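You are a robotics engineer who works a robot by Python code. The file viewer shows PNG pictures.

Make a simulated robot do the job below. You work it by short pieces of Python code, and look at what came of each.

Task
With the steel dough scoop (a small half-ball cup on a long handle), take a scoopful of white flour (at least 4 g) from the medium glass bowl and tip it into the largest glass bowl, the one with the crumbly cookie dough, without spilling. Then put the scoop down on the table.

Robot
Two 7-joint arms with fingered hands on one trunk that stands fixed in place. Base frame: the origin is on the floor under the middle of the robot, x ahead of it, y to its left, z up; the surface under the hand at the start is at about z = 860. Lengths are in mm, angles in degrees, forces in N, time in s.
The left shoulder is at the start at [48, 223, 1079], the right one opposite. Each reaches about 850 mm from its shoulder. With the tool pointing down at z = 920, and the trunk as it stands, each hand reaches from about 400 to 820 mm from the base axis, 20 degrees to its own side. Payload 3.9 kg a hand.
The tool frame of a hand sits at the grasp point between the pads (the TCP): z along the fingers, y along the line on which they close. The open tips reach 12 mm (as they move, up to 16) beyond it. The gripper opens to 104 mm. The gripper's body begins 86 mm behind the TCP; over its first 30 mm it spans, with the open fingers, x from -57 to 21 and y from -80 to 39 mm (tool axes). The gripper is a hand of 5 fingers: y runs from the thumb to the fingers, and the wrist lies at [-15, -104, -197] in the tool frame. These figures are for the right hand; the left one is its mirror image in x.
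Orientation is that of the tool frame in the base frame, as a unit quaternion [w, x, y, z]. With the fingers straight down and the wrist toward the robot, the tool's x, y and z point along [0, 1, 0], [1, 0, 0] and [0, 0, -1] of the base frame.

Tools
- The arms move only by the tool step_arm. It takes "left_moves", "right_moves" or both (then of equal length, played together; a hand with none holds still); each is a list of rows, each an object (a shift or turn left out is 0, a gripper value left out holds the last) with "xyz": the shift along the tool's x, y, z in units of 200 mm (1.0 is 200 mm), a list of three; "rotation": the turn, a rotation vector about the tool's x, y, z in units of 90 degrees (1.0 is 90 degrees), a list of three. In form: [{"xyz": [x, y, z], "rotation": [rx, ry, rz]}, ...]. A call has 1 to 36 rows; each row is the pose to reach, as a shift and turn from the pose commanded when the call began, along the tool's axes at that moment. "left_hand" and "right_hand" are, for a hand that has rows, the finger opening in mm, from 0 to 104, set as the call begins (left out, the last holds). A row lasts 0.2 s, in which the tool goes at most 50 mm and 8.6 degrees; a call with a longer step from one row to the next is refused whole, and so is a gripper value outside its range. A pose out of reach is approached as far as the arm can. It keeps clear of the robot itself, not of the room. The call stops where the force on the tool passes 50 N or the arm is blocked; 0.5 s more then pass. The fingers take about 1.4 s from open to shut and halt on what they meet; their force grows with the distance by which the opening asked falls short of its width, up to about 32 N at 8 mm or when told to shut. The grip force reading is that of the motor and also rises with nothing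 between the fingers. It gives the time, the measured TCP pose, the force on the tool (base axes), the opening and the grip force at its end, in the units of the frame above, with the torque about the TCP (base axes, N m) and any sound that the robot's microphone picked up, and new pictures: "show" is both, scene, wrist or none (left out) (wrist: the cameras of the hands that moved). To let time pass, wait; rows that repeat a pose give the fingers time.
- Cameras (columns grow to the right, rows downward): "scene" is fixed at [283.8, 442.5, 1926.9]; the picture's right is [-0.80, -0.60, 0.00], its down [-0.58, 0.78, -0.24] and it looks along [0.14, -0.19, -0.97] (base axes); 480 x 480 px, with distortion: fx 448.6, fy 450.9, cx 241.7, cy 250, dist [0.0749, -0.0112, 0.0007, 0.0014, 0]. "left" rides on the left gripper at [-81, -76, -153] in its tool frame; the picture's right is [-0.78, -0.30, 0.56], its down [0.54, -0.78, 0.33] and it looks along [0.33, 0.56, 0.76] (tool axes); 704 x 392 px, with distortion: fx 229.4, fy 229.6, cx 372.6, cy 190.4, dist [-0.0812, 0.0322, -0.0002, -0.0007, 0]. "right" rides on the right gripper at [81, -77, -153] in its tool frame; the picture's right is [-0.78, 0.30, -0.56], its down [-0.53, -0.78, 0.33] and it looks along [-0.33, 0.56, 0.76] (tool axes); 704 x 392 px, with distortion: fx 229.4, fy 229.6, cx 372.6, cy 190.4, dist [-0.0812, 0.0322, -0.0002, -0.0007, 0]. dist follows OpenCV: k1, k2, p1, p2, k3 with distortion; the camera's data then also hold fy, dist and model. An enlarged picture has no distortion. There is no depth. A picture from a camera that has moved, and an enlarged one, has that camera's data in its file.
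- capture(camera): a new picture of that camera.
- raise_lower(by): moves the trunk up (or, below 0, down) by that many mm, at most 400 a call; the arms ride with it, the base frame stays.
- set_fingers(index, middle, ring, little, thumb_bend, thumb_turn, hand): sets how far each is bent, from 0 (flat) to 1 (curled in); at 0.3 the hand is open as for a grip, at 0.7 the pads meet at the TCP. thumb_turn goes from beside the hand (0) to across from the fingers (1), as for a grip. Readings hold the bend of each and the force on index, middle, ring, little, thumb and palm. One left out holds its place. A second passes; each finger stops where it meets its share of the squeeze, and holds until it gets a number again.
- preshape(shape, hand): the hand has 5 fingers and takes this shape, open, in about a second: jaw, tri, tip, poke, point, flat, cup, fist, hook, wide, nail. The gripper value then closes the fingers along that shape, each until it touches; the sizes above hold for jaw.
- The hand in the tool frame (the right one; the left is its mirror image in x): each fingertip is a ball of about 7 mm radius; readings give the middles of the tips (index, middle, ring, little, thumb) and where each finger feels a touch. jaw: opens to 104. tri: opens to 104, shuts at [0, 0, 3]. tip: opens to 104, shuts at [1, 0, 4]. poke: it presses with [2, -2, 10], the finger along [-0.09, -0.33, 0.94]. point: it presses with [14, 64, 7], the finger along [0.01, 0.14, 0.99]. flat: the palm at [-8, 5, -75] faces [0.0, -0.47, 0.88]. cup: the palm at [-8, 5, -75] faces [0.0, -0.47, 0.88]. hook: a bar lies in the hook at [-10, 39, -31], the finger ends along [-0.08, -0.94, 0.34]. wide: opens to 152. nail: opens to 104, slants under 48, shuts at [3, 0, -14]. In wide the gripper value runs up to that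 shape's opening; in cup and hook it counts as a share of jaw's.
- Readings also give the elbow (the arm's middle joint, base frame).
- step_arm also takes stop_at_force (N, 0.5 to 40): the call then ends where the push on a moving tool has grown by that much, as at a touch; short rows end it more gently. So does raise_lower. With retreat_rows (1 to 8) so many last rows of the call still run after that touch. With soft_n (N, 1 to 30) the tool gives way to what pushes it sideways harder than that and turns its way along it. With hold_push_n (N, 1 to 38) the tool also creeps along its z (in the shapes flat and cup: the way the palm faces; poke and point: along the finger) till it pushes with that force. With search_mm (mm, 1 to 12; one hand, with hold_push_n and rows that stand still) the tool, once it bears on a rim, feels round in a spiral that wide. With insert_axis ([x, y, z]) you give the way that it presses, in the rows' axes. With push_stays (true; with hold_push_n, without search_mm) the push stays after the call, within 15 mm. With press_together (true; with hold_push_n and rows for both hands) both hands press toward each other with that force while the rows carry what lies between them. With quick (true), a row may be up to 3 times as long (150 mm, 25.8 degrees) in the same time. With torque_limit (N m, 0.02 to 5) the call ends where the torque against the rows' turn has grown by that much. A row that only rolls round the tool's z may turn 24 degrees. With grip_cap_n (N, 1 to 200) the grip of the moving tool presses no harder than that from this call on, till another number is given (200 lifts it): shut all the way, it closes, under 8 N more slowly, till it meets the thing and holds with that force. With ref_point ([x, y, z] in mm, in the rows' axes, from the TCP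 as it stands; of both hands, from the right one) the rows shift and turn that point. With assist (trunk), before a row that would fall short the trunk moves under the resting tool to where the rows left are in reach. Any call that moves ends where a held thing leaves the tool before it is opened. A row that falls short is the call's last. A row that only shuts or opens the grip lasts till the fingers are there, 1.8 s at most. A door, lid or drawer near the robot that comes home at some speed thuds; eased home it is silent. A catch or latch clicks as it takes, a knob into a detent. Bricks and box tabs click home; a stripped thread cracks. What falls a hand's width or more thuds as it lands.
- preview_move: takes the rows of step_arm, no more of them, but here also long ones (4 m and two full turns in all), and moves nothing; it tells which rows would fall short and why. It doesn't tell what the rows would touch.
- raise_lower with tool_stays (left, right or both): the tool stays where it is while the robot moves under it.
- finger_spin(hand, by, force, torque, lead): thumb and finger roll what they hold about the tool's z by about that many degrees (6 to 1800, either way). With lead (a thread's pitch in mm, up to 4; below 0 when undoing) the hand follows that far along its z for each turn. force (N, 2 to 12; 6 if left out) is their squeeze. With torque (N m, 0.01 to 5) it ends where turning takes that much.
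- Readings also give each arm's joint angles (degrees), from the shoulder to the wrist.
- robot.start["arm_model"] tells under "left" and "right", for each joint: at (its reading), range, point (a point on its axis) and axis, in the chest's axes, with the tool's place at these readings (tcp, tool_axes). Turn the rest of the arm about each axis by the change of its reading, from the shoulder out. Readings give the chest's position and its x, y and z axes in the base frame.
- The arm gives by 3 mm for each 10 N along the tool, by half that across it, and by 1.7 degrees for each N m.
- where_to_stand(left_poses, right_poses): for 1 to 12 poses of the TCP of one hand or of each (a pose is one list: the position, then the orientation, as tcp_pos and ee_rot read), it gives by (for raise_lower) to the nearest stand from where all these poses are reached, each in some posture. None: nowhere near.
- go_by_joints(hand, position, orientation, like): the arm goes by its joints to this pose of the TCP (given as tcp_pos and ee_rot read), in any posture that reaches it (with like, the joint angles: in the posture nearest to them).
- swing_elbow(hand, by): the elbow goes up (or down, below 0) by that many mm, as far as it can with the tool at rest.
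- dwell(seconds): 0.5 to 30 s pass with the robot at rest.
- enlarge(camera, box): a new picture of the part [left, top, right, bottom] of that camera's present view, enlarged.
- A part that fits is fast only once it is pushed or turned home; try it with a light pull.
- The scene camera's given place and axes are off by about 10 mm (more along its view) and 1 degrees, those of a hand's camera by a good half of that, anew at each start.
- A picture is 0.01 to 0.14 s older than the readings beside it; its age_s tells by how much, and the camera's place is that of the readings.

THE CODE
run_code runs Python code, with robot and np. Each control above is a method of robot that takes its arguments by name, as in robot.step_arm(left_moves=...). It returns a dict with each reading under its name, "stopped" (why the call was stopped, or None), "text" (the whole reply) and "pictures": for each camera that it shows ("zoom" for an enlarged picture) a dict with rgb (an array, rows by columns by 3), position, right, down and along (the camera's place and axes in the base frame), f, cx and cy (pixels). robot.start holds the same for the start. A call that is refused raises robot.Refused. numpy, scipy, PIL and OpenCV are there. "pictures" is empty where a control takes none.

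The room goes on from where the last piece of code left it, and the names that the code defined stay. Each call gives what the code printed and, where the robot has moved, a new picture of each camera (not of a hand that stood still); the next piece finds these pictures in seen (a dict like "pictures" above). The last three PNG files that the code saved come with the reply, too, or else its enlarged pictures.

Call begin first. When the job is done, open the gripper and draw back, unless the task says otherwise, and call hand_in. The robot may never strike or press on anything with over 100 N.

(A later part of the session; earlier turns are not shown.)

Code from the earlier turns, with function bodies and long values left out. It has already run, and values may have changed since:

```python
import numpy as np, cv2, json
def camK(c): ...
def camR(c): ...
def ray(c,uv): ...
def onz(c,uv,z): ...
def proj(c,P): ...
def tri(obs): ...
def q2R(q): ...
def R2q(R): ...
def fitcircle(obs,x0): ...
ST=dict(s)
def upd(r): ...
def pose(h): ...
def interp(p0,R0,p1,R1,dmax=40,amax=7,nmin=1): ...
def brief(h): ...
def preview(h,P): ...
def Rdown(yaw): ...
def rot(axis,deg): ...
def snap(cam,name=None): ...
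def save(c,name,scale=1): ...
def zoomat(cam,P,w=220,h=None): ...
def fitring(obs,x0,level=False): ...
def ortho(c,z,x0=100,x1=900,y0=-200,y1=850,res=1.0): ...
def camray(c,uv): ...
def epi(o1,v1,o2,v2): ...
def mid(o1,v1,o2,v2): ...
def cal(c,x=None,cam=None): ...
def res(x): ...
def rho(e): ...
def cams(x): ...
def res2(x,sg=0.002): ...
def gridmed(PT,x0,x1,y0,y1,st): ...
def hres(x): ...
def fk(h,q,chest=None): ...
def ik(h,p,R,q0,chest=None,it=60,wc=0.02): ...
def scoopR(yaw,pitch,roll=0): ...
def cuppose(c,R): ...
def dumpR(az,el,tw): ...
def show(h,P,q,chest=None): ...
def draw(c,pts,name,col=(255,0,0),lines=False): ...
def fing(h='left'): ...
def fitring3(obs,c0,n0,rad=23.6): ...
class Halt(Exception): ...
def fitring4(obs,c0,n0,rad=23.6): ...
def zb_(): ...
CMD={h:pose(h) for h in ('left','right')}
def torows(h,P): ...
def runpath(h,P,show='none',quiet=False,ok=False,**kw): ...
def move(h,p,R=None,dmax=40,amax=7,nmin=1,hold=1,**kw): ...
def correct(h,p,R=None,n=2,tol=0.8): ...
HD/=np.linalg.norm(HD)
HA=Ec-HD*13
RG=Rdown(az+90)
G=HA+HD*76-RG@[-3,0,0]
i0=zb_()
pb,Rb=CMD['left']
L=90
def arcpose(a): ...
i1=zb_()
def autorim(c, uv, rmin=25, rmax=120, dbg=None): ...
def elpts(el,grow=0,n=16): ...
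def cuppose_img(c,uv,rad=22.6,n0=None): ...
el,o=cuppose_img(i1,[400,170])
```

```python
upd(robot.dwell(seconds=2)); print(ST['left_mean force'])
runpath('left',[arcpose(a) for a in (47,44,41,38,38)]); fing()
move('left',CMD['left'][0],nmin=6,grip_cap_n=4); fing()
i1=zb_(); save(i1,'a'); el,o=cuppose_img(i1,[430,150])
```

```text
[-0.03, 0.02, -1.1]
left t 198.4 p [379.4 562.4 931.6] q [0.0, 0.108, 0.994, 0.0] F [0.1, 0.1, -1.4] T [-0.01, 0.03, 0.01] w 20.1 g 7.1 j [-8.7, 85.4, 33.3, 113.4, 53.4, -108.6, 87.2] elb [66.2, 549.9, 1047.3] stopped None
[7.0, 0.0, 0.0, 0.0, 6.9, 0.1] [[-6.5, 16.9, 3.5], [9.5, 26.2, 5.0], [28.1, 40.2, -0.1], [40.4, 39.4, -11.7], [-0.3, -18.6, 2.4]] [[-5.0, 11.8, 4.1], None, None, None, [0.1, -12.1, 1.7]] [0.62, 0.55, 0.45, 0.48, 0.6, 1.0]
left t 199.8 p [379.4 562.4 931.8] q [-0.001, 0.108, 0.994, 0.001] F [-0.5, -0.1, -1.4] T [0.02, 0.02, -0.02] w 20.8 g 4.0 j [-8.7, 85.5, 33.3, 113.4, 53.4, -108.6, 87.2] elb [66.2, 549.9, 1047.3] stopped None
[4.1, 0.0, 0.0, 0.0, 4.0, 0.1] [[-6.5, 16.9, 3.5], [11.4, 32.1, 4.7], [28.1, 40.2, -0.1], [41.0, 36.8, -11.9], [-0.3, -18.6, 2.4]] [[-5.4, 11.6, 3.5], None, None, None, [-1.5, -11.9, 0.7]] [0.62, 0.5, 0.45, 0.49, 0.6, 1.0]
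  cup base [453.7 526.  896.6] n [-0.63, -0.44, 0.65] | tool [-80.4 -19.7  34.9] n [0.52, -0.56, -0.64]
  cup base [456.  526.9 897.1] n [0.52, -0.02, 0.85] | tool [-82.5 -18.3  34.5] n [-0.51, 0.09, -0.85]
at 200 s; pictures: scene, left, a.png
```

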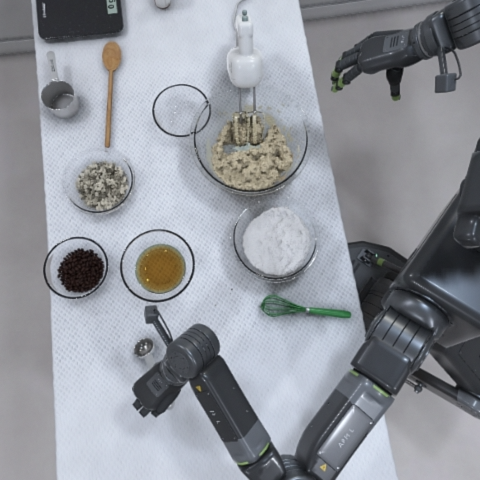

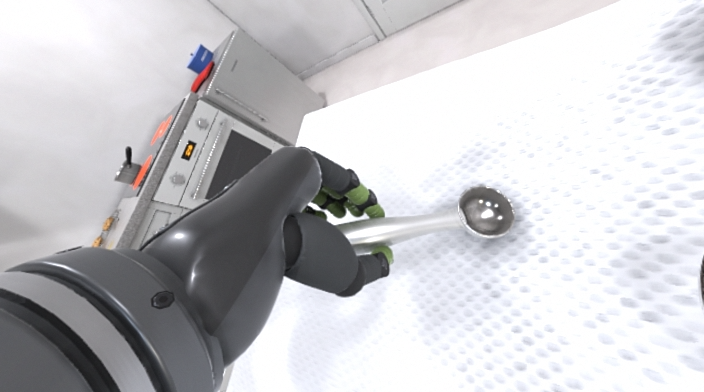

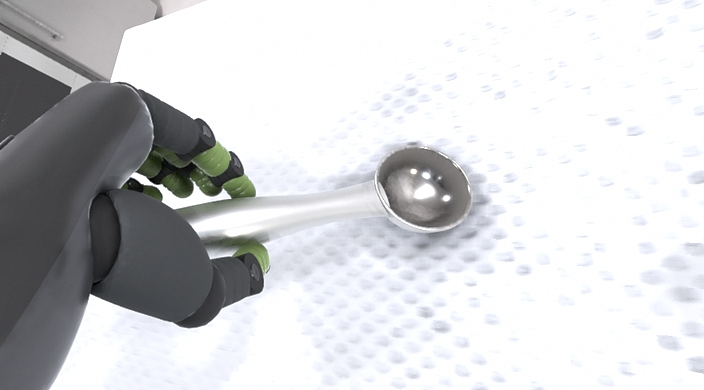

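```python
upd(robot.dwell(seconds=2)); print(ST['left_mean force']); fing()
i0=zb_(); el,o=cuppose_img(i0,[425,190])
runpath('left',[arcpose(a) for a in (41,44,47,50,50,50)]); fing()
upd(robot.dwell(seconds=2)); print(ST['left_mean force']); fing()
i1=zb_(); save(i1,'a'); el,o=cuppose_img(i1,[425,190])
p,R=pose('left'); g4=zoomat('scene',p,110); save(g4,'b')
```

```text
[0.01, 0.04, -0.97]
[4.2, 0.1, 0.0, 0.1, 3.9, 0.0] [[-6.5, 16.9, 3.5], [11.4, 32.1, 4.7], [28.1, 40.2, -0.1], [41.0, 36.8, -11.9], [-0.3, -18.6, 2.4]] [[-4.4, 12.3, 4.4], None, None, None, [-1.1, -11.9, 1.6]] [0.62, 0.5, 0.45, 0.49, 0.6, 1.0]
  cup base [449.7 520.4 910.7] n [-0.41, -0.11, 0.91] | tool [-77.7 -26.   20.9] n [0.38, -0.19, -0.9]
  cup base [451.6 519.6 910.5] n [0.32, -0.41, 0.86] | tool [-79.7 -26.3  21.1] n [-0.4, -0.33, -0.86]
left t 203.2 p [387.2 559.7 946.1] q [-0.001, 0.108, 0.994, 0.001] F [-1.3, 0.8, -0.8] T [-0.03, 0.0, 0.02] w 20.6 g 4.0 j [-8.5, 89.7, 32.4, 111.6, 56.9, -107.2, 88.8] elb [69.0, 549.1, 1069.5] stopped None
[4.1, 0.0, 0.1, 0.0, 3.9, 0.0] [[-6.5, 16.9, 3.5], [11.4, 32.1, 4.7], [28.1, 40.2, -0.1], [41.0, 36.8, -11.9], [-0.3, -18.6, 2.4]] [[-4.9, 12.3, 4.0], None, None, None, [-0.9, -11.9, 0.5]] [0.62, 0.5, 0.45, 0.49, 0.6, 1.0]
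[0.09, -0.19, -1.29]
[4.1, 0.0, 0.0, 0.1, 4.0, 0.0] [[-6.5, 16.9, 3.5], [11.4, 32.1, 4.7], [28.1, 40.2, -0.1], [41.0, 36.8, -11.9], [-0.3, -18.6, 2.4]] [[-4.9, 12.0, 4.3], None, None, None, [-0.6, -12.4, 1.7]] [0.62, 0.5, 0.45, 0.49, 0.6, 1.0]
  cup base [453.5 526.6 901.2] n [-0.7, -0.2, 0.69] | tool [-71.9 -18.1  44.8] n [0.64, -0.34, -0.69]
  cup base [456.  526.5 901.3] n [0.66, -0.23, 0.72] | tool [-74.3 -17.6  44.7] n [-0.69, -0.08, -0.72]
at 205 s; pictures: scene, left, a.png, b.png
```

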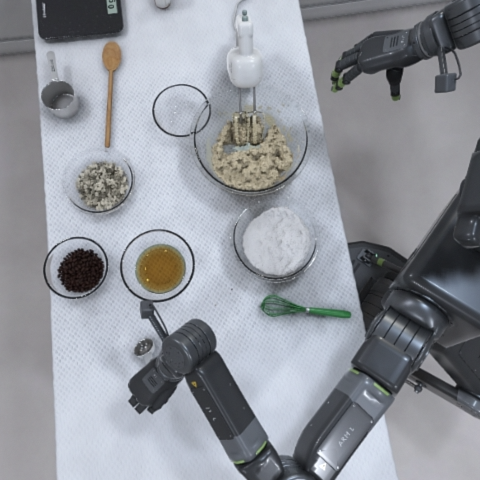

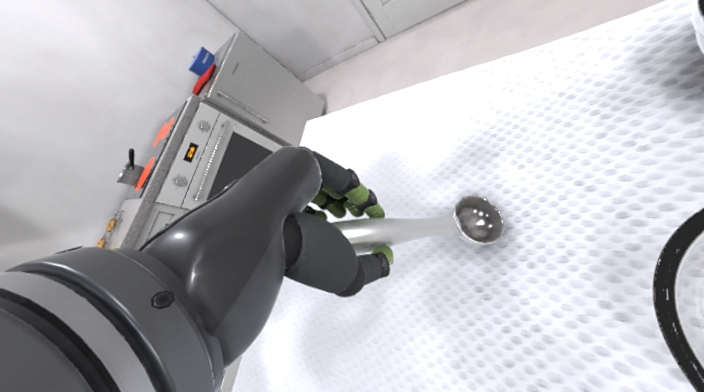

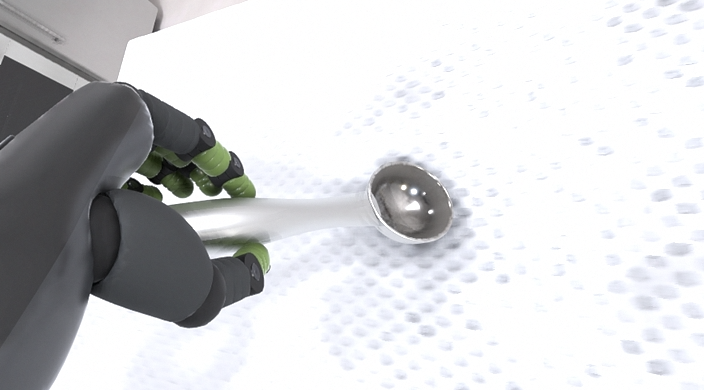

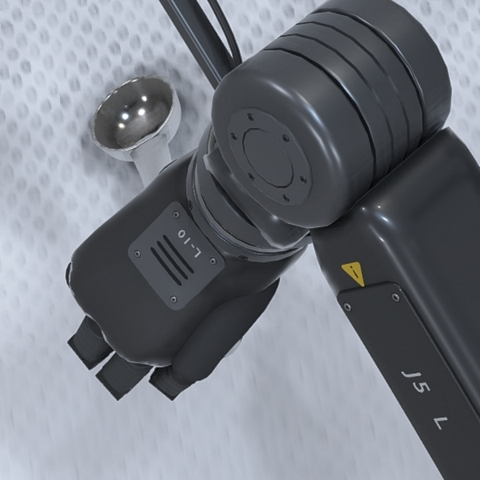

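```python
move('left',CMD['left'][0],nmin=3,grip_cap_n=9); fing()
r=upd(robot.set_fingers(ring=0.68,little=0.68,hand='left')); fing()
upd(robot.dwell(seconds=1.5)); fing()
i0=zb_(); save(i0,'a')
r=upd(robot.set_fingers(ring=0.78,little=0.78,hand='left')); fing()
upd(robot.dwell(seconds=1.0)); fing()
i1=zb_(); save(i1,'b')
```

```text
left t 206.0 p [387.2 559.6 946.2] q [-0.001, 0.108, 0.994, 0.001] F [-0.3, -0.1, -0.7] T [-0.02, 0.03, -0.02] w 20.6 g 3.6 j [-8.5, 89.7, 32.4, 111.6, 56.9, -107.3, 88.8] elb [69.0, 549.1, 1069.5] stopped None
[4.0, 0.0, 0.0, 0.0, 4.0, 0.0] [[-6.5, 16.9, 3.5], [11.4, 32.1, 4.7], [28.1, 40.2, -0.1], [40.4, 34.4, -11.9], [-0.3, -18.6, 2.4]] [[-5.1, 12.0, 4.1], None, None, None, [-0.7, -11.6, 1.0]] [0.62, 0.5, 0.45, 0.5, 0.6, 1.0]
[3.9, 0.0, 0.1, 0.0, 3.8, 0.1] [[-6.5, 16.9, 3.5], [11.4, 32.1, 4.7], [30.1, 32.1, 2.5], [42.0, 24.0, -10.9], [0.0, -19.5, 1.8]] [[-5.3, 11.6, 3.6], None, None, None, [-1.2, -13.1, 2.1]] [0.63, 0.5, 0.51, 0.59, 0.6, 1.0]
[3.9, 0.0, 0.0, 0.1, 4.0, 0.1] [[-6.5, 16.9, 3.5], [11.4, 32.1, 4.7], [29.7, 29.9, 2.6], [42.0, 21.0, -10.1], [0.5, -18.4, 1.4]] [[-4.4, 11.7, 4.5], None, None, None, [-1.3, -13.9, 1.6]] [0.63, 0.5, 0.52, 0.6, 0.6, 1.0]
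[3.5, 0.0, 0.0, 1.0, 4.9, 0.0] [[-6.8, 16.9, 3.9], [11.4, 32.1, 4.7], [28.2, 13.8, -1.1], [42.0, 8.9, -11.8], [-0.4, -19.7, 1.8]] [[-6.2, 10.8, 3.6], None, None, [44.6, 13.9, -37.0], [-0.4, -12.9, 1.1]] [0.63, 0.5, 0.65, 0.7, 0.6, 1.0]
[4.0, 0.0, 0.0, 0.5, 4.7, 0.0] [[-6.8, 16.9, 3.9], [11.4, 32.1, 4.7], [28.0, 13.5, -1.2], [40.6, 6.2, -12.0], [-0.4, -19.7, 1.8]] [[-5.7, 10.8, 3.8], None, None, [46.2, 12.5, -37.1], [-1.8, -12.7, 2.4]] [0.63, 0.5, 0.67, 0.71, 0.6, 1.0]
at 210 s; pictures: scene, a.png, b.png
```

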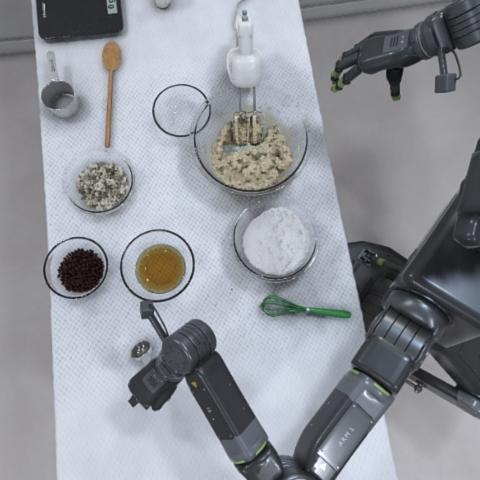

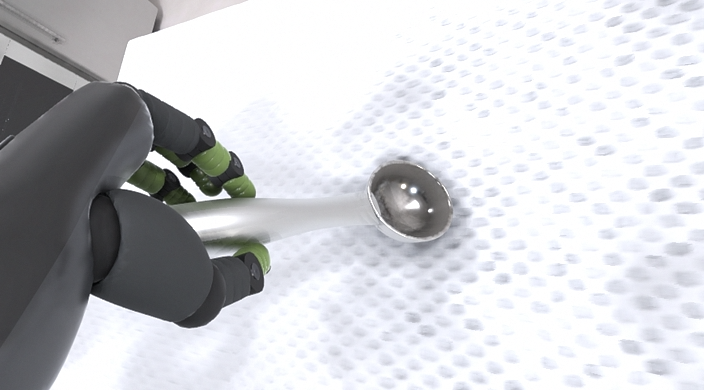

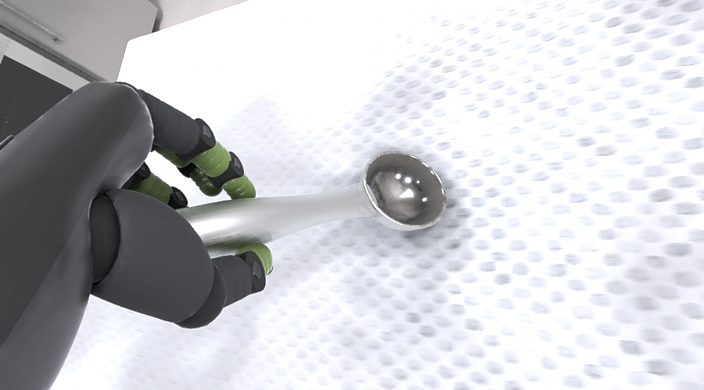

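```python
r=upd(robot.set_fingers(ring=0.85,little=0.85,hand='left')); fing()
print(r['text'][-400:])
upd(robot.dwell(seconds=1.0)); fing()
i0=zb_(); save(i0,'a')
```

```text
[3.4, 0.0, 2.1, 0.4, 5.3, 0.0] [[-6.8, 16.9, 3.9], [11.4, 32.1, 4.7], [27.6, 3.5, -5.3], [40.3, 4.0, -12.7], [-1.9, -20.1, 2.7]] [[-5.7, 12.0, 3.2], None, [23.7, 4.0, -10.2], [45.0, 10.9, -34.7], [-2.3, -13.6, 2.5]] [0.63, 0.5, 0.72, 0.72, 0.6, 1.0]
 0.1]
right_fingertips: [[5.7, 57.9, 3.1], [-11.3, 59.0, 4.6], [-27.5, 60.3, -0.6], [-42.4, 56.6, -18.8], [0.4, -61.0, 0.6]]
right_joint angles: [125.6, 47.6, -64.4, 119.6, -79.7, 95.6, -126.9]
right_elbow: [254.3, -451.5, 1178.9]
trunk travel left (down, up): [-188.0, 204.0]
chest position: [13.2, 1.9, 1069.0]
chest axes: [[0.9887, -0.0002, -0.1497], [0.0, 1.0, -0.0012], [0.1497, 0.0012, 0.9887]]
[3.6, 0.0, 1.9, 0.8, 5.3, 0.0] [[-6.8, 16.9, 3.9], [11.4, 32.1, 4.7], [26.3, 2.5, -6.7], [39.3, 1.9, -14.2], [-1.9, -20.1, 2.7]] [[-6.2, 11.1, 3.7], None, [23.8, 1.1, -9.4], [39.0, 7.2, -25.1], [-2.0, -13.8, 2.1]] [0.64, 0.5, 0.73, 0.73, 0.6, 1.0]
at 212 s; pictures: scene, a.png
```

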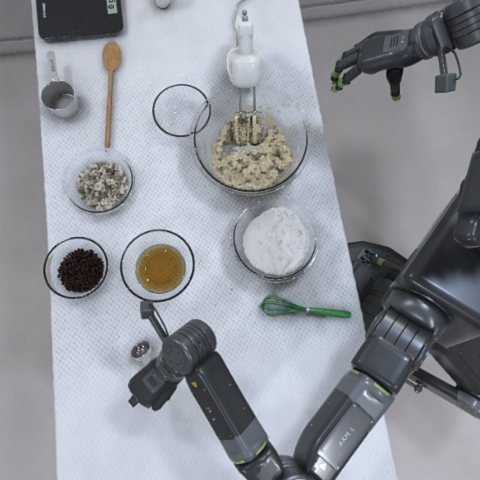

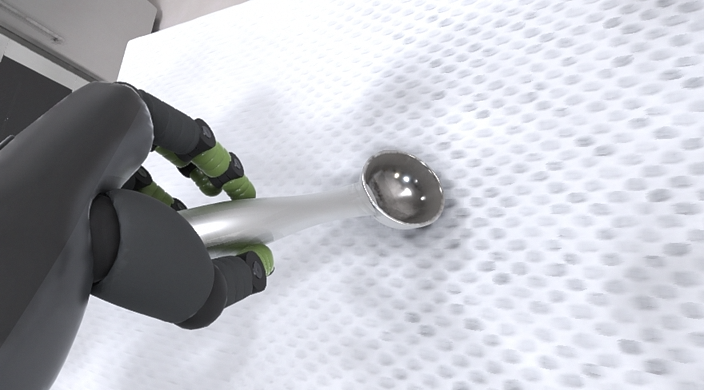

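```python
r=upd(robot.set_fingers(ring=0.58,little=0.58,hand='left')); fing()
r=upd(robot.set_fingers(ring=0.58,little=0.58,hand='left')); fing()
p,R=CMD['left']
R2=rot([0,0,1],-35)@R@rot([0,1,0],-35)
print(np.round(R2,2).tolist())
preview('left',[(p,R2)])
```

```text
[4.5, 0.1, 0.4, 0.0, 4.2, 0.0] [[-6.8, 16.9, 3.9], [11.4, 32.1, 4.7], [27.4, 9.4, -5.3], [39.7, 12.1, -10.7], [-1.3, -18.9, 1.7]] [[-5.6, 10.6, 3.7], None, [22.8, 9.0, -10.1], None, [-2.1, -13.0, 1.4]] [0.63, 0.5, 0.71, 0.68, 0.6, 1.0]
[4.1, 0.0, 0.0, 0.0, 4.1, 0.1] [[-6.8, 16.9, 3.9], [11.4, 32.1, 4.7], [25.0, 16.7, -7.0], [40.5, 16.9, -11.0], [-1.3, -18.9, 1.7]] [[-5.2, 12.2, 4.1], None, None, None, [-1.1, -12.4, 1.0]] [0.63, 0.5, 0.67, 0.64, 0.6, 1.0]
[[-0.55, 0.74, 0.39], [0.6, 0.68, -0.42], [-0.57, 0.0, -0.82]]
every row is in reach
left fingertips at the last pose, as now bent (base frame): [[404.0, 565.0, 946.0], [407.0, 585.0, 935.0], [384.0, 589.0, 937.0], [374.0, 599.0, 932.0], [375.0, 545.0, 945.0]]
at 214 s; pictures: scene
```

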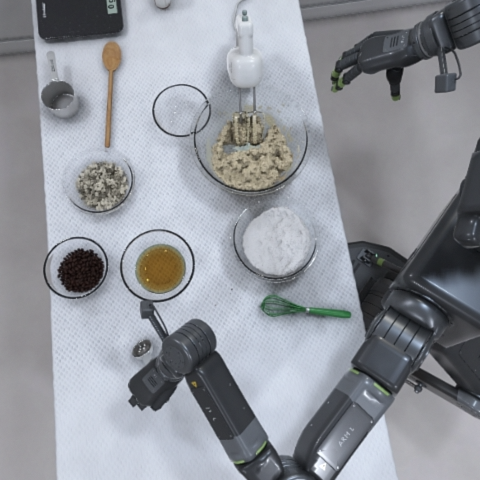

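```python
r=upd(robot.set_fingers(ring=0.55,little=0.55,hand='left')); fing()
move('left',p+[0,15,-8],R2,amax=4,hold=2); fing()
i0=zb_(); save(i0,'a')
upd(robot.dwell(seconds=4)); fing()
i1=zb_(); save(i1,'b')
pm,Rm=pose('left'); g4=zoomat('scene',pm+Rm@[-30,0,30],110); save(g4,'c')
```

```text
[4.2, 0.1, 0.0, 0.0, 4.1, 0.1] [[-6.8, 16.9, 3.9], [11.4, 32.1, 4.7], [26.8, 20.9, -4.2], [41.3, 21.5, -11.1], [-1.3, -18.9, 1.7]] [[-4.5, 12.3, 3.5], None, None, None, [-0.9, -12.8, 1.5]] [0.63, 0.5, 0.62, 0.6, 0.59, 1.0]
STOPPED stopped in row 10 (left hand): the arm was blocked (forearm on something outside); the commanded pose is now the measured one err 11.23966091118996
left t 218.2 p [388.8 567.9 945.7] q [0.172, 0.294, 0.938, -0.07] F [-0.3, 0.0, -1.1] T [0.02, 0.02, -0.03] w 20.4 g 4.5 j [-7.6, 63.7, 53.4, 113.3, 56.8, -93.9, 56.7] elb [27.4, 526.2, 938.5] stopped stopped in row 10 (left hand): the arm was blocked (forearm on something outside); the commanded pose is now the measured one
Traceback (most recent call last):
  File "code46", line 3, in <module>
    move('left',p+[0,15,-8],R2,amax=4,hold=2); fing()
    ~~~~^^^^^^^^^^^^^^^^^^^^^^^^^^^^^^^^^^^^^
  File "code26", line 26, in move
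    return runpath(h,P+[P[-1]]*hold,**kw)
  File "code26", line 18, in runpath
    if not ok: raise Halt(r['stopped'])
               ^^^^^^^^^^^^^^^^^^^^^^^^
Halt: stopped in row 10 (left hand): the arm was blocked (forearm on something outside); the commanded pose is now the measured one
at 218 s; hardest press of base, trunk or arm so far: 43 N; pictures: scene, left
```

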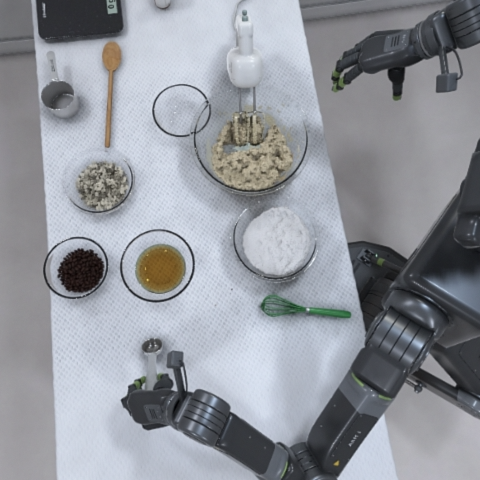

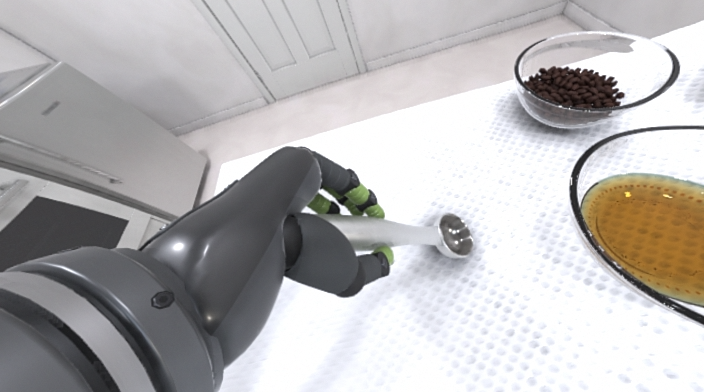

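```python
r=upd(robot.swing_elbow(hand='left',by=130)); brief('left'); fing()
CMD['left']=pose('left')
i1=zb_(); save(i1,'b')
pm,Rm=pose('left'); g4=zoomat('scene',pm+Rm@[-30,0,30],110); save(g4,'c')
```

```text
left t 222.4 p [388.  567.5 943.9] q [0.172, 0.293, 0.938, -0.07] F [0.3, 0.1, -2.3] T [-0.05, -0.01, 0.0] w 20.4 g 4.1 j [-63.4, 71.4, 88.4, 113.3, 69.0, -72.5, 67.4] elb [-26.0, 541.2, 1040.8] stopped None
[4.0, 0.1, 0.0, 0.1, 4.1, 0.0] [[-6.8, 16.9, 3.9], [11.4, 32.1, 4.7], [26.8, 20.9, -4.2], [40.7, 23.2, -12.4], [-1.3, -18.9, 1.7]] [[-5.3, 12.5, 2.9], None, None, None, [-1.5, -13.1, 1.5]] [0.63, 0.5, 0.62, 0.6, 0.59, 1.0]
at 223 s; hardest press of base, trunk or arm so far: 43 N; pictures: scene, b.png, c.png
```

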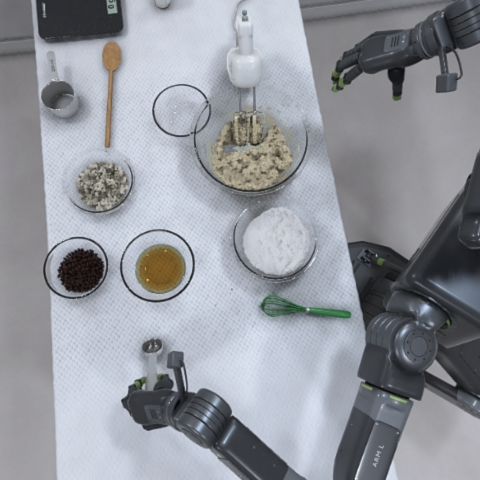

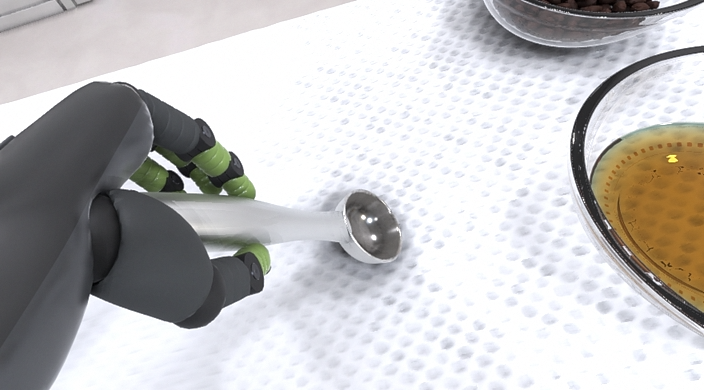

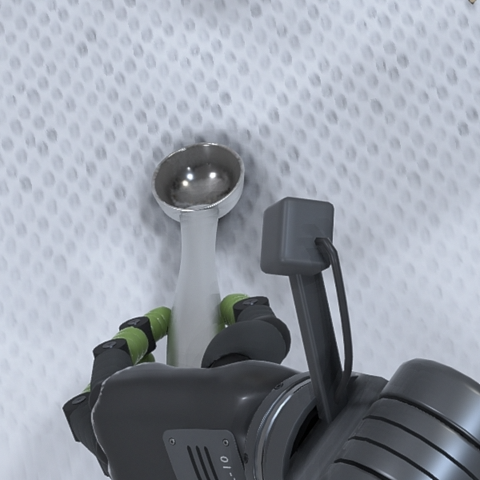

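```python
ob=[(cal(i1),[[345,205],[358,189],[385,205],[402,240],[389,262],[362,249]]),(cal(g4),[[153,180],[200,143],[244,172],[198,210],[168,154],[232,151],[230,198],[165,202]])]
c0,_=tri([(cal(i1),[373,226]),(cal(g4),[198,176])]); print(c0,_)
cc,nn,e_,P=fitring4(ob,c0,Rm@[-0.85,0,-0.5],23.3); print(cc,np.round(nn,2).tolist(),e_,'tool',Rm.T@(cc-pm),np.round(Rm.T@nn,2).tolist())
for b in (0.7,0.78,0.86,0.92):
    r=upd(robot.set_fingers(ring=b,little=b,hand='left')); fing()
i0=zb_(); save(i0,'a')
```

```text
[439.1 518.1 893.1] [array([-1.4, -0.8]), array([ 1.2, -1.5])]
[438.7 517.9 896.9] [0.45, -0.53, 0.72] 1.0443861734268707 tool [-48.  -10.1  69.6] [-0.89, -0.2, -0.42]
[4.1, 0.1, 0.0, 0.0, 4.1, 0.0] [[-6.8, 16.9, 3.9], [11.4, 32.1, 4.7], [28.3, 16.8, -1.6], [43.3, 16.4, -11.8], [-1.3, -18.9, 1.7]] [[-4.4, 12.3, 3.0], None, None, None, [-0.9, -13.3, 0.1]] [0.63, 0.5, 0.65, 0.64, 0.59, 1.0]
[4.2, 0.0, 0.0, 0.0, 4.2, 0.0] [[-6.8, 16.9, 3.9], [11.4, 32.1, 4.7], [27.0, 3.4, -5.7], [40.2, 4.8, -13.9], [-1.3, -18.9, 1.7]] [[-5.0, 12.1, 2.4], None, None, None, [-1.4, -12.7, 1.9]] [0.63, 0.5, 0.73, 0.72, 0.6, 1.0]
[4.1, 0.0, 1.0, 0.0, 4.5, 0.0] [[-5.9, 16.8, 3.8], [11.4, 32.1, 4.7], [24.9, -6.7, -13.3], [36.1, -4.2, -19.4], [-1.2, -18.1, 2.4]] [[-5.8, 12.0, 3.2], None, [25.5, -0.6, -16.8], None, [-1.7, -13.1, 1.8]] [0.63, 0.5, 0.77, 0.76, 0.6, 1.0]
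[3.6, 0.1, 1.8, 0.1, 4.6, 0.0] [[-5.9, 16.8, 3.8], [11.4, 32.1, 4.7], [23.4, -15.7, -21.4], [33.8, -11.8, -26.7], [-0.5, -18.8, 2.2]] [[-6.3, 12.1, 3.2], None, [20.8, 3.3, -24.7], None, [-2.2, -13.7, 2.0]] [0.63, 0.5, 0.81, 0.8, 0.6, 1.0]
at 228 s; hardest press of base, trunk or arm so far: 43 N; pictures: scene, a.png
```

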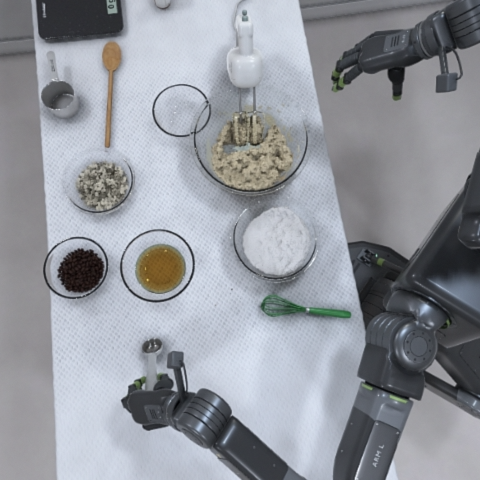

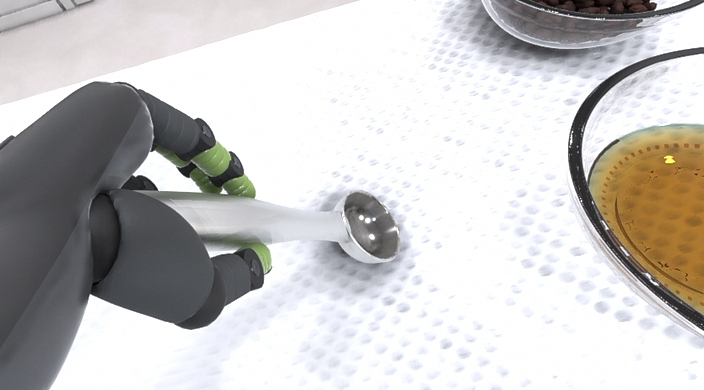

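```python
for b in (1.0,1.0):
    r=upd(robot.set_fingers(ring=b,little=b,hand='left')); fing()
i0=zb_(); save(i0,'a')
for b in (0.65,0.75,0.85):
    r=upd(robot.set_fingers(middle=b,hand='left')); fing()
i1=zb_(); save(i1,'b')
```

```text
[3.9, 0.0, 1.9, 0.0, 4.3, 0.0] [[-5.9, 15.8, 3.6], [11.4, 32.1, 4.7], [23.7, -17.8, -23.5], [31.7, -18.2, -33.7], [-2.5, -18.8, 1.0]] [[-6.7, 10.2, 2.9], None, [20.8, 2.8, -26.7], None, [-1.3, -13.1, 1.9]] [0.63, 0.5, 0.83, 0.84, 0.59, 1.0]
[3.7, 0.1, 2.6, 0.1, 4.8, 0.1] [[-5.9, 15.8, 3.6], [11.4, 32.1, 4.7], [24.0, -19.2, -25.7], [30.0, -19.8, -40.1], [-2.5, -18.8, 1.0]] [[-5.6, 11.0, 2.2], None, [20.5, 0.7, -27.9], None, [-1.5, -12.9, 2.8]] [0.63, 0.5, 0.83, 0.87, 0.59, 1.0]
[3.6, 0.0, 2.6, 0.1, 4.9, 0.1] [[-5.9, 15.8, 3.6], [11.3, 24.7, 5.4], [24.0, -18.8, -25.5], [29.9, -19.9, -46.4], [-2.5, -18.8, 1.0]] [[-6.1, 11.0, 3.5], None, [20.8, 1.3, -27.0], None, [-1.1, -12.9, 2.1]] [0.63, 0.55, 0.83, 0.89, 0.59, 1.0]
[3.3, 2.5, 1.2, 0.1, 5.3, 0.0] [[-5.9, 15.8, 3.6], [10.9, 8.5, -0.7], [23.8, -20.6, -24.9], [30.9, -20.8, -49.9], [-2.0, -19.8, 2.5]] [[-6.3, 11.2, 3.2], [5.7, 6.9, -2.5], [21.2, 0.3, -28.0], None, [-2.1, -13.3, 1.1]] [0.64, 0.71, 0.83, 0.91, 0.6, 1.0]
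[3.9, 2.7, 0.8, 0.0, 6.0, 0.0] [[-7.0, 14.7, 3.2], [10.4, 7.1, -1.4], [24.1, -22.7, -30.5], [31.4, -17.3, -54.1], [-2.0, -19.8, 2.5]] [[-5.3, 10.3, 2.8], [6.1, 4.8, -3.8], [19.8, 0.2, -31.0], None, [-2.9, -15.2, 2.0]] [0.65, 0.72, 0.86, 0.93, 0.59, 1.0]
at 236 s; hardest press of base, trunk or arm so far: 43 N; pictures: scene, a.png, b.png
```

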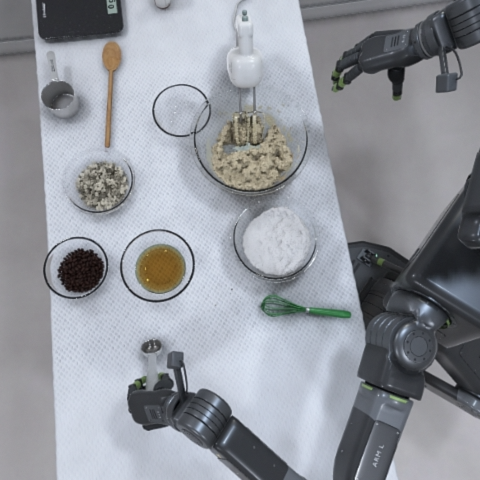

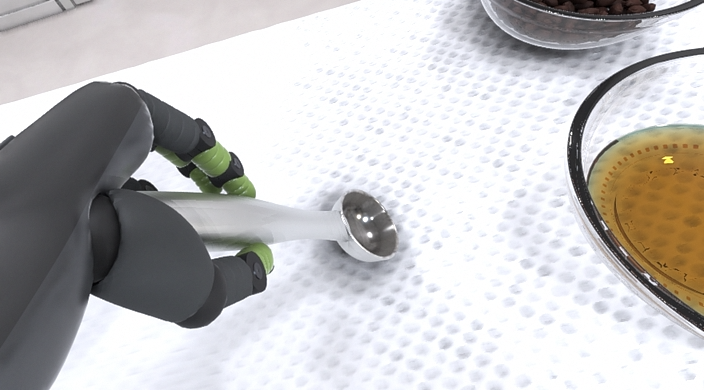

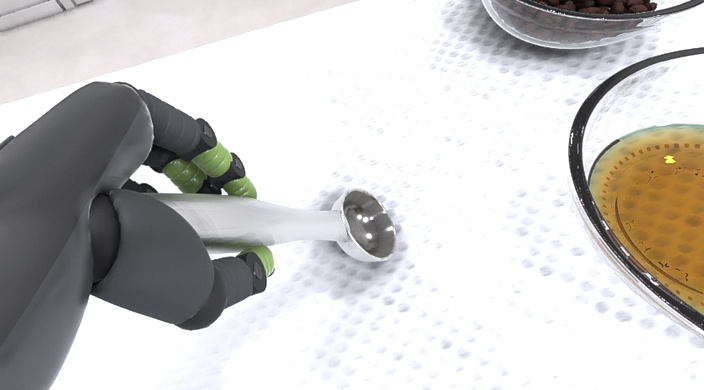

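```python
upd(robot.dwell(seconds=3)); print(ST['left_mean force']); fing()
move('left',CMD['left'][0]+[0,0,10],nmin=2,grip_cap_n=16); fing()
r=upd(robot.set_fingers(ring=1.0,little=1.0,hand='left')); fing()
r=upd(robot.set_fingers(index=0.7,thumb_bend=0.7,hand='left')); fing()
upd(robot.dwell(seconds=2)); print(ST['left_mean force']); fing()
i1=zb_(); save(i1,'b')
pm,Rm=pose('left'); g4=zoomat('scene',pm+Rm@[-30,0,30],110); save(g4,'c')
```

```text
[-0.02, -0.26, -0.29]
[3.9, 2.7, 0.7, 0.0, 5.9, 0.0] [[-7.0, 14.7, 3.2], [10.4, 7.1, -1.4], [24.1, -22.7, -30.5], [31.4, -17.3, -54.1], [-2.0, -19.8, 2.5]] [[-6.4, 10.0, 2.6], [5.8, 5.0, -4.2], [20.1, -0.6, -30.3], None, [-3.1, -15.4, 2.5]] [0.65, 0.72, 0.86, 0.93, 0.59, 1.0]
left t 241.7 p [388.6 570.2 954.2] q [0.173, 0.295, 0.937, -0.069] F [-0.4, -0.4, -0.3] T [0.02, 0.01, 0.01] w 20.2 g 6.1 j [-61.8, 72.1, 89.5, 112.7, 69.8, -74.6, 66.6] elb [-24.0, 540.1, 1036.3] stopped None
[4.2, 1.9, 0.1, 0.1, 5.2, 0.0] [[-7.0, 14.7, 3.2], [10.5, 6.2, -2.9], [24.8, -24.5, -34.6], [33.0, -15.2, -59.9], [-2.0, -19.8, 2.5]] [[-6.2, 9.3, 2.6], [4.9, 3.5, -3.5], None, None, [-1.7, -14.1, 2.0]] [0.65, 0.72, 0.87, 0.96, 0.59, 1.0]
[3.8, 2.5, 0.0, 0.1, 5.4, 0.1] [[-7.0, 14.7, 3.2], [10.1, 4.8, -2.5], [22.4, -24.0, -40.4], [34.0, -12.1, -65.0], [-2.0, -19.8, 2.5]] [[-6.3, 11.0, 3.0], [6.2, 1.8, -5.7], None, None, [-2.6, -14.5, 1.9]] [0.65, 0.73, 0.89, 0.98, 0.59, 1.0]
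[2.5, 1.5, 0.0, 0.1, 3.0, 0.0] [[-6.2, 13.5, 4.1], [9.8, 3.4, -3.9], [22.7, -21.9, -47.5], [36.7, -9.1, -67.1], [-0.2, -20.7, 6.2]] [[-5.2, 8.4, 3.6], [4.8, 1.2, -5.6], None, None, [-1.6, -15.4, 1.4]] [0.64, 0.73, 0.92, 1.0, 0.69, 1.0]
[-0.29, 0.28, 0.01]
[2.6, 1.6, 0.0, 0.0, 3.2, 0.1] [[-6.2, 13.5, 4.1], [9.8, 3.4, -3.9], [24.3, -20.4, -48.8], [36.7, -9.1, -67.1], [-0.2, -20.7, 6.2]] [[-6.3, 9.3, 3.8], [5.3, 0.8, -6.2], None, None, [-1.9, -15.2, 0.9]] [0.64, 0.73, 0.93, 1.0, 0.69, 1.0]
at 246 s; hardest press of base, trunk or arm so far: 43 N; pictures: scene, left, b.png, c.png
```

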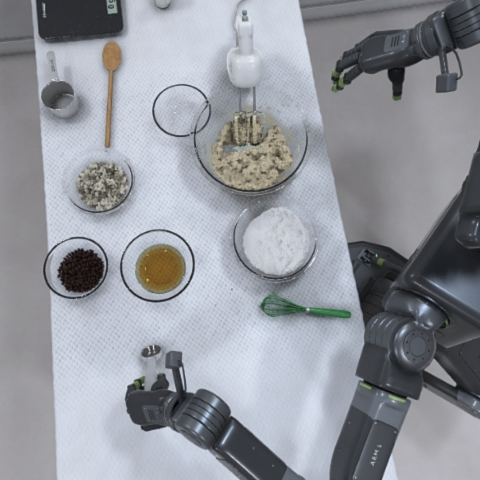

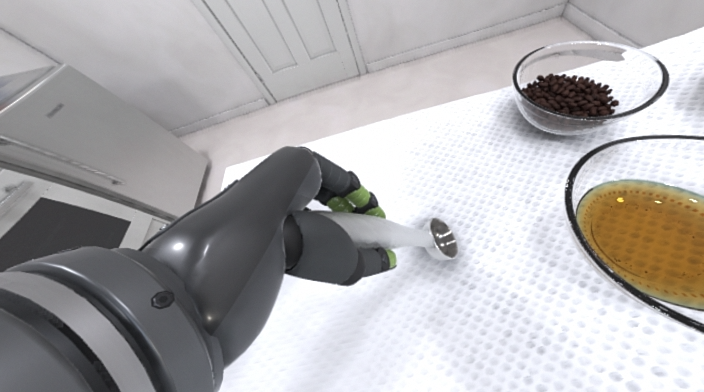

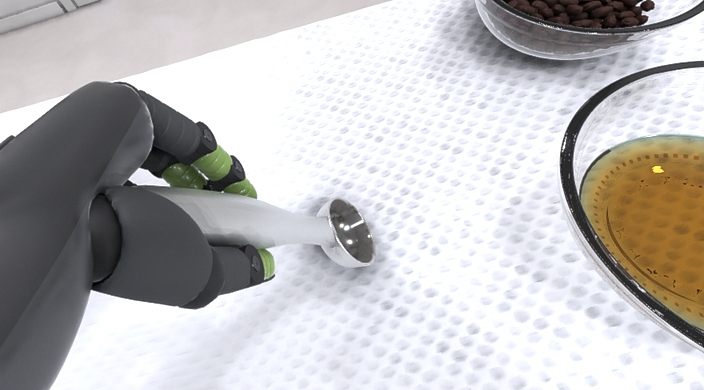

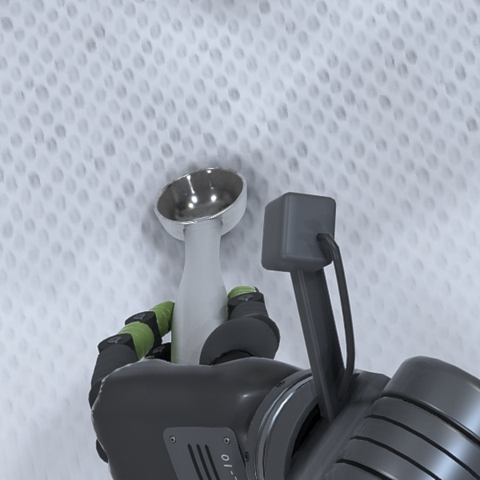

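```python
for c_,u in ((i1,[351,231]),(g4,[200,195])): 
    P_=onz(cal(c_),u,883); print(P_,Rm.T@(P_-pm))
print(tri([(cal(i1),[351,231]),(cal(g4),[200,195])]))
ob=[(cal(i1),[[329,210],[338,197],[360,213],[375,248],[366,266],[342,245]]),(cal(g4),[[156,206],[200,168],[245,184],[200,222],[170,184],[229,169],[233,206],[170,221]])]
cc,nn,e_,P=fitring4(ob,onz(cal(i1),[351,231],883),Rm@[-1,0,-0.1],23.3); print(cc,np.round(nn,2).tolist(),e_,'tool',Rm.T@(cc-pm),np.round(Rm.T@nn,2).tolist(),P[:,2].min())
# candidate right-hand observer poses
CAMO={'right':np.array([81,-77,-153.]),'left':np.array([-81,-76,-153.])}
CAMA={'right':np.array([[-0.78,0.30,-0.56],[-0.53,-0.78,0.33],[-0.33,0.56,0.76]])}
def rview(p,R,X):
    q=CAMA['right']@(R.T@(np.array(X)-p)-CAMO['right']); return np.array([372+229*q[0]/q[2],190+229*q[1]/q[2],q[2]])
for pr,Rr in [([420,200,1040],Rdown(45)@rot([1,0,0],-40)),([450,230,1060],Rdown(30)@rot([1,0,0],-45)),([480,200,1080],Rdown(40)@rot([1,0,0],-45))]:
    pr=np.array(pr,float); q,e1,e2,pts=ik('right',pr,Rr,ST['right_joint angles'])
    print(pr,np.round(Rr[:,2],2).tolist(),'cam',pr+Rr@CAMO['right'],rview(pr,Rr,pm),q.round(),round(e1+e2),pts[3],pts[5])
```

```text
[434.9 528.9 883. ] [-31.   -4.6  89. ]
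[436.1 530.6 883. ] [-31.   -2.5  89. ]
(array([438.2, 531. , 871.3]), [array([-1. , -0.4]), array([ 0.7, -1.3])])
[435.2 529.  887.3] [0.6, -0.54, 0.59] 0.8613439897342844 tool [-32.7  -4.5  85.1] [-0.96, -0.11, -0.25] 868.3766806257883
[ 420.  200. 1040.] [0.45, 0.45, -0.77] cam [ 251.5  146.  1107.7] [161.   90.  331.1] [ 109.    7.  -87.  118. -155.   66.  -94.] 0 [ 372.5 -246.7 1128. ] [ 284.4   43.2 1124. ]
[ 450.  230. 1060.] [0.61, 0.35, -0.71] cam [ 268.7  218.8 1113.7] [-10.4  84.9 202.8] [ 122.   -5.  -96.  107. -154.   77.  -77.] 0 [ 348.8 -174.8 1194.4] [ 272.8  110.4 1125.7]
[ 480.  200. 1080.] [0.54, 0.45, -0.71] cam [ 303.3  157.5 1133.7] [ 26.5  95.  247.6] [ 110.    8.  -86.  109. -157.   63.  -95.] 0 [ 370.9 -248.2 1135.2] [ 326.2   51.4 1145.7]
at 246 s; hardest press of base, trunk or arm so far: 43 N; pictures: none, as the robot has not moved
```

```python
for k in range(4):
    r=upd(robot.set_fingers(middle=0.5,ring=0.77,little=0.77,hand='left')); fing()
i0=zb_(); save(i0,'a')
pm,Rm=pose('left'); Cc=np.array([435,529,883.]); PIN=np.array([-3,-3,3.])
pin=pm+Rm@PIN; v=pin-Cc; Lp=np.linalg.norm(v); hd=v*[1,1,0]/np.linalg.norm(v[:2]); el0=np.degrees(np.arcsin(v[2]/Lp)); print(Lp,el0,np.degrees(np.arcsin(Rm[2,0])))
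pc0,Rc0=CMD['left']
def lowerpose(e): return (pc0+(Cc+Lp*(hd*np.cos(np.radians(e))+np.array([0,0,np.sin(np.radians(e))]))-pin),Rc0)
runpath('left',[lowerpose(e) for e in np.linspace(el0,34,8)[1:]]+[lowerpose(34)]); fing()
i1=zb_(); save(i1,'b')
```

```text
[2.4, 0.0, 0.0, 0.0, 2.3, 0.1] [[-6.8, 14.4, 5.5], [11.0, 17.0, -0.4], [24.0, -14.5, -33.3], [34.7, -8.8, -55.3], [0.7, -18.9, 6.3]] [[-4.8, 9.0, 5.5], None, None, None, [-0.7, -15.2, 1.5]] [0.63, 0.66, 0.86, 0.93, 0.7, 1.0]
[2.5, 0.1, 0.1, 0.0, 2.2, 0.1] [[-5.2, 14.7, 5.7], [11.6, 32.7, 4.0], [25.7, -10.7, -23.9], [35.4, -8.6, -47.2], [0.7, -18.9, 6.3]] [[-4.6, 9.1, 5.4], None, None, None, [-1.5, -14.7, 1.5]] [0.61, 0.5, 0.81, 0.88, 0.34, 1.0]
[2.8, 0.0, 0.0, 0.0, 2.7, 0.0] [[-5.2, 14.7, 5.7], [11.6, 32.7, 4.0], [24.3, -8.9, -15.9], [35.3, -9.4, -41.4], [1.9, -19.5, 5.8]] [[-5.2, 10.0, 5.0], None, None, None, [-0.1, -14.1, -0.2]] [0.61, 0.5, 0.78, 0.86, 0.33, 1.0]
[2.7, 0.0, 0.1, 0.0, 2.5, 0.0] [[-5.2, 14.7, 5.7], [11.6, 32.7, 4.0], [24.9, -8.3, -12.9], [34.3, -10.2, -35.5], [3.5, -19.0, 6.4]] [[-4.9, 9.7, 4.9], None, None, None, [1.1, -14.3, -0.2]] [0.61, 0.5, 0.77, 0.83, 0.32, 1.0]
90.16455967857745 50.31238667129618 -21.409265795306645
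left t 253.6 p [374.9 579.1 936.2] q [0.174, 0.294, 0.937, -0.07] F [-0.3, 0.1, 0.6] T [0.0, 0.0, 0.02] w 18.2 g 2.1 j [-48.0, 67.9, 77.6, 113.1, 66.5, -76.4, 62.4] elb [-32.1, 533.7, 1007.7] stopped None
[2.0, 0.0, 0.6, 0.0, 2.1, 0.0] [[-5.4, 14.1, 5.9], [11.6, 32.7, 4.0], [26.0, -7.1, -12.6], [34.3, -10.2, -35.5], [3.5, -19.0, 6.4]] [[-3.6, 9.5, 4.3], None, [21.8, 11.7, -26.2], None, [0.9, -16.3, -2.1]] [0.62, 0.5, 0.77, 0.83, 0.32, 1.0]
at 254 s; hardest press of base, trunk or arm so far: 43 N; pictures: scene, left, a.png, b.png
```

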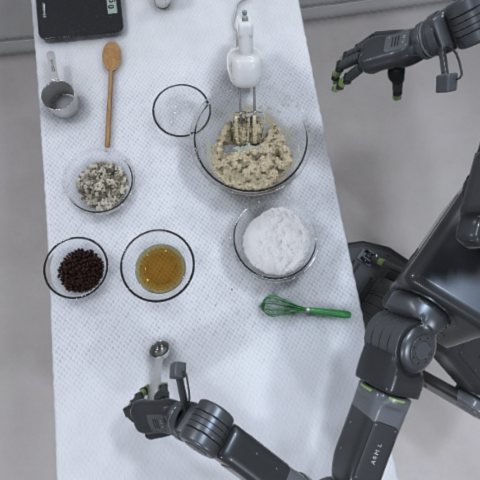

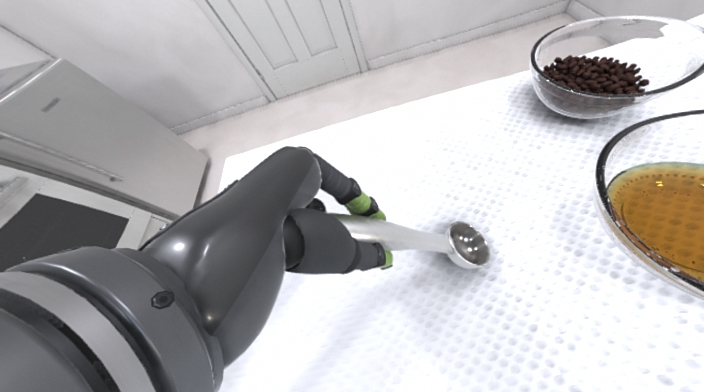

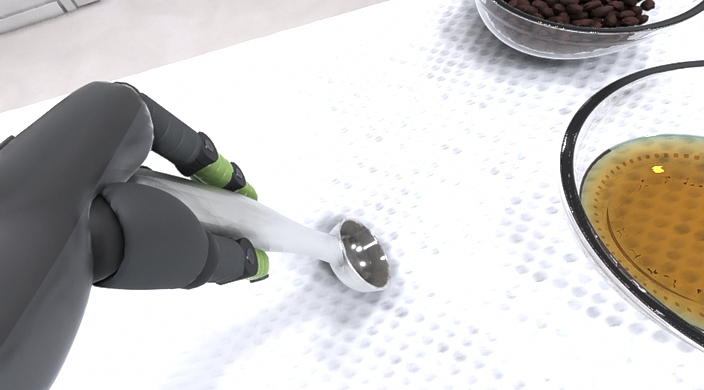

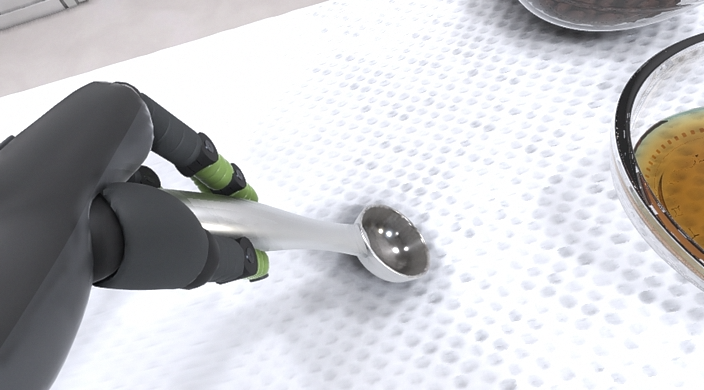

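```python
runpath('left',[lowerpose(e) for e in (32,30,28,28)]); fing()
i0=zb_(); save(i0,'a')
runpath('left',[lowerpose(e) for e in (26,24,22,22)]); fing()
upd(robot.dwell(seconds=2)); print(ST['left_mean force']); fing()
i1=zb_(); save(i1,'b')
pm,Rm=pose('left'); g4=zoomat('scene',pm+Rm@[-30,0,30],110); save(g4,'c')
```

```text
left t 256.9 p [371.3 582.2 928.3] q [0.174, 0.295, 0.937, -0.069] F [-0.2, -0.7, -1.1] T [-0.03, -0.01, 0.0] w 14.9 g 2.2 j [-48.1, 66.7, 76.7, 113.1, 66.1, -75.2, 61.6] elb [-38.8, 531.5, 1000.9] stopped None
[1.8, 0.0, 0.7, 0.1, 2.2, 0.1] [[-5.9, 12.6, 5.9], [11.6, 32.7, 4.0], [26.0, -7.1, -12.6], [34.6, -8.1, -31.2], [2.9, -17.3, 6.3]] [[-4.6, 10.4, -9.8], None, [22.2, 13.5, -26.9], None, [1.4, -15.4, -4.0]] [0.61, 0.5, 0.77, 0.81, 0.7, 1.0]
left t 258.5 p [368.1 585.6 919.3] q [0.174, 0.293, 0.937, -0.07] F [-0.7, -0.5, 0.1] T [-0.03, -0.02, 0.01] w 13.9 g 4.0 j [-48.2, 65.7, 75.8, 113.1, 65.7, -74.0, 61.1] elb [-43.6, 527.3, 996.0] stopped None
[3.4, 0.1, 0.4, 0.0, 3.6, 0.1] [[-5.1, 8.4, 5.6], [11.6, 32.7, 4.0], [24.5, -7.8, -11.7], [36.4, -4.8, -23.4], [4.2, -18.1, 5.3]] [[-6.0, 8.8, -9.9], None, [23.4, 12.0, -26.3], None, [2.7, -16.7, -4.5]] [0.63, 0.5, 0.77, 0.77, 0.7, 1.0]
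[-0.08, -0.21, -0.62]
[3.1, 0.0, 0.6, 0.0, 3.6, 0.0] [[-5.1, 8.4, 5.6], [11.6, 32.7, 4.0], [25.7, -7.4, -13.3], [36.4, -4.8, -23.4], [4.2, -18.1, 5.3]] [[-4.8, 9.2, -9.7], None, [22.6, 12.2, -26.2], None, [2.4, -16.7, -5.4]] [0.63, 0.5, 0.77, 0.77, 0.7, 1.0]
at 261 s; hardest press of base, trunk or arm so far: 43 N; pictures: scene, left, a.png, b.png, c.png
```

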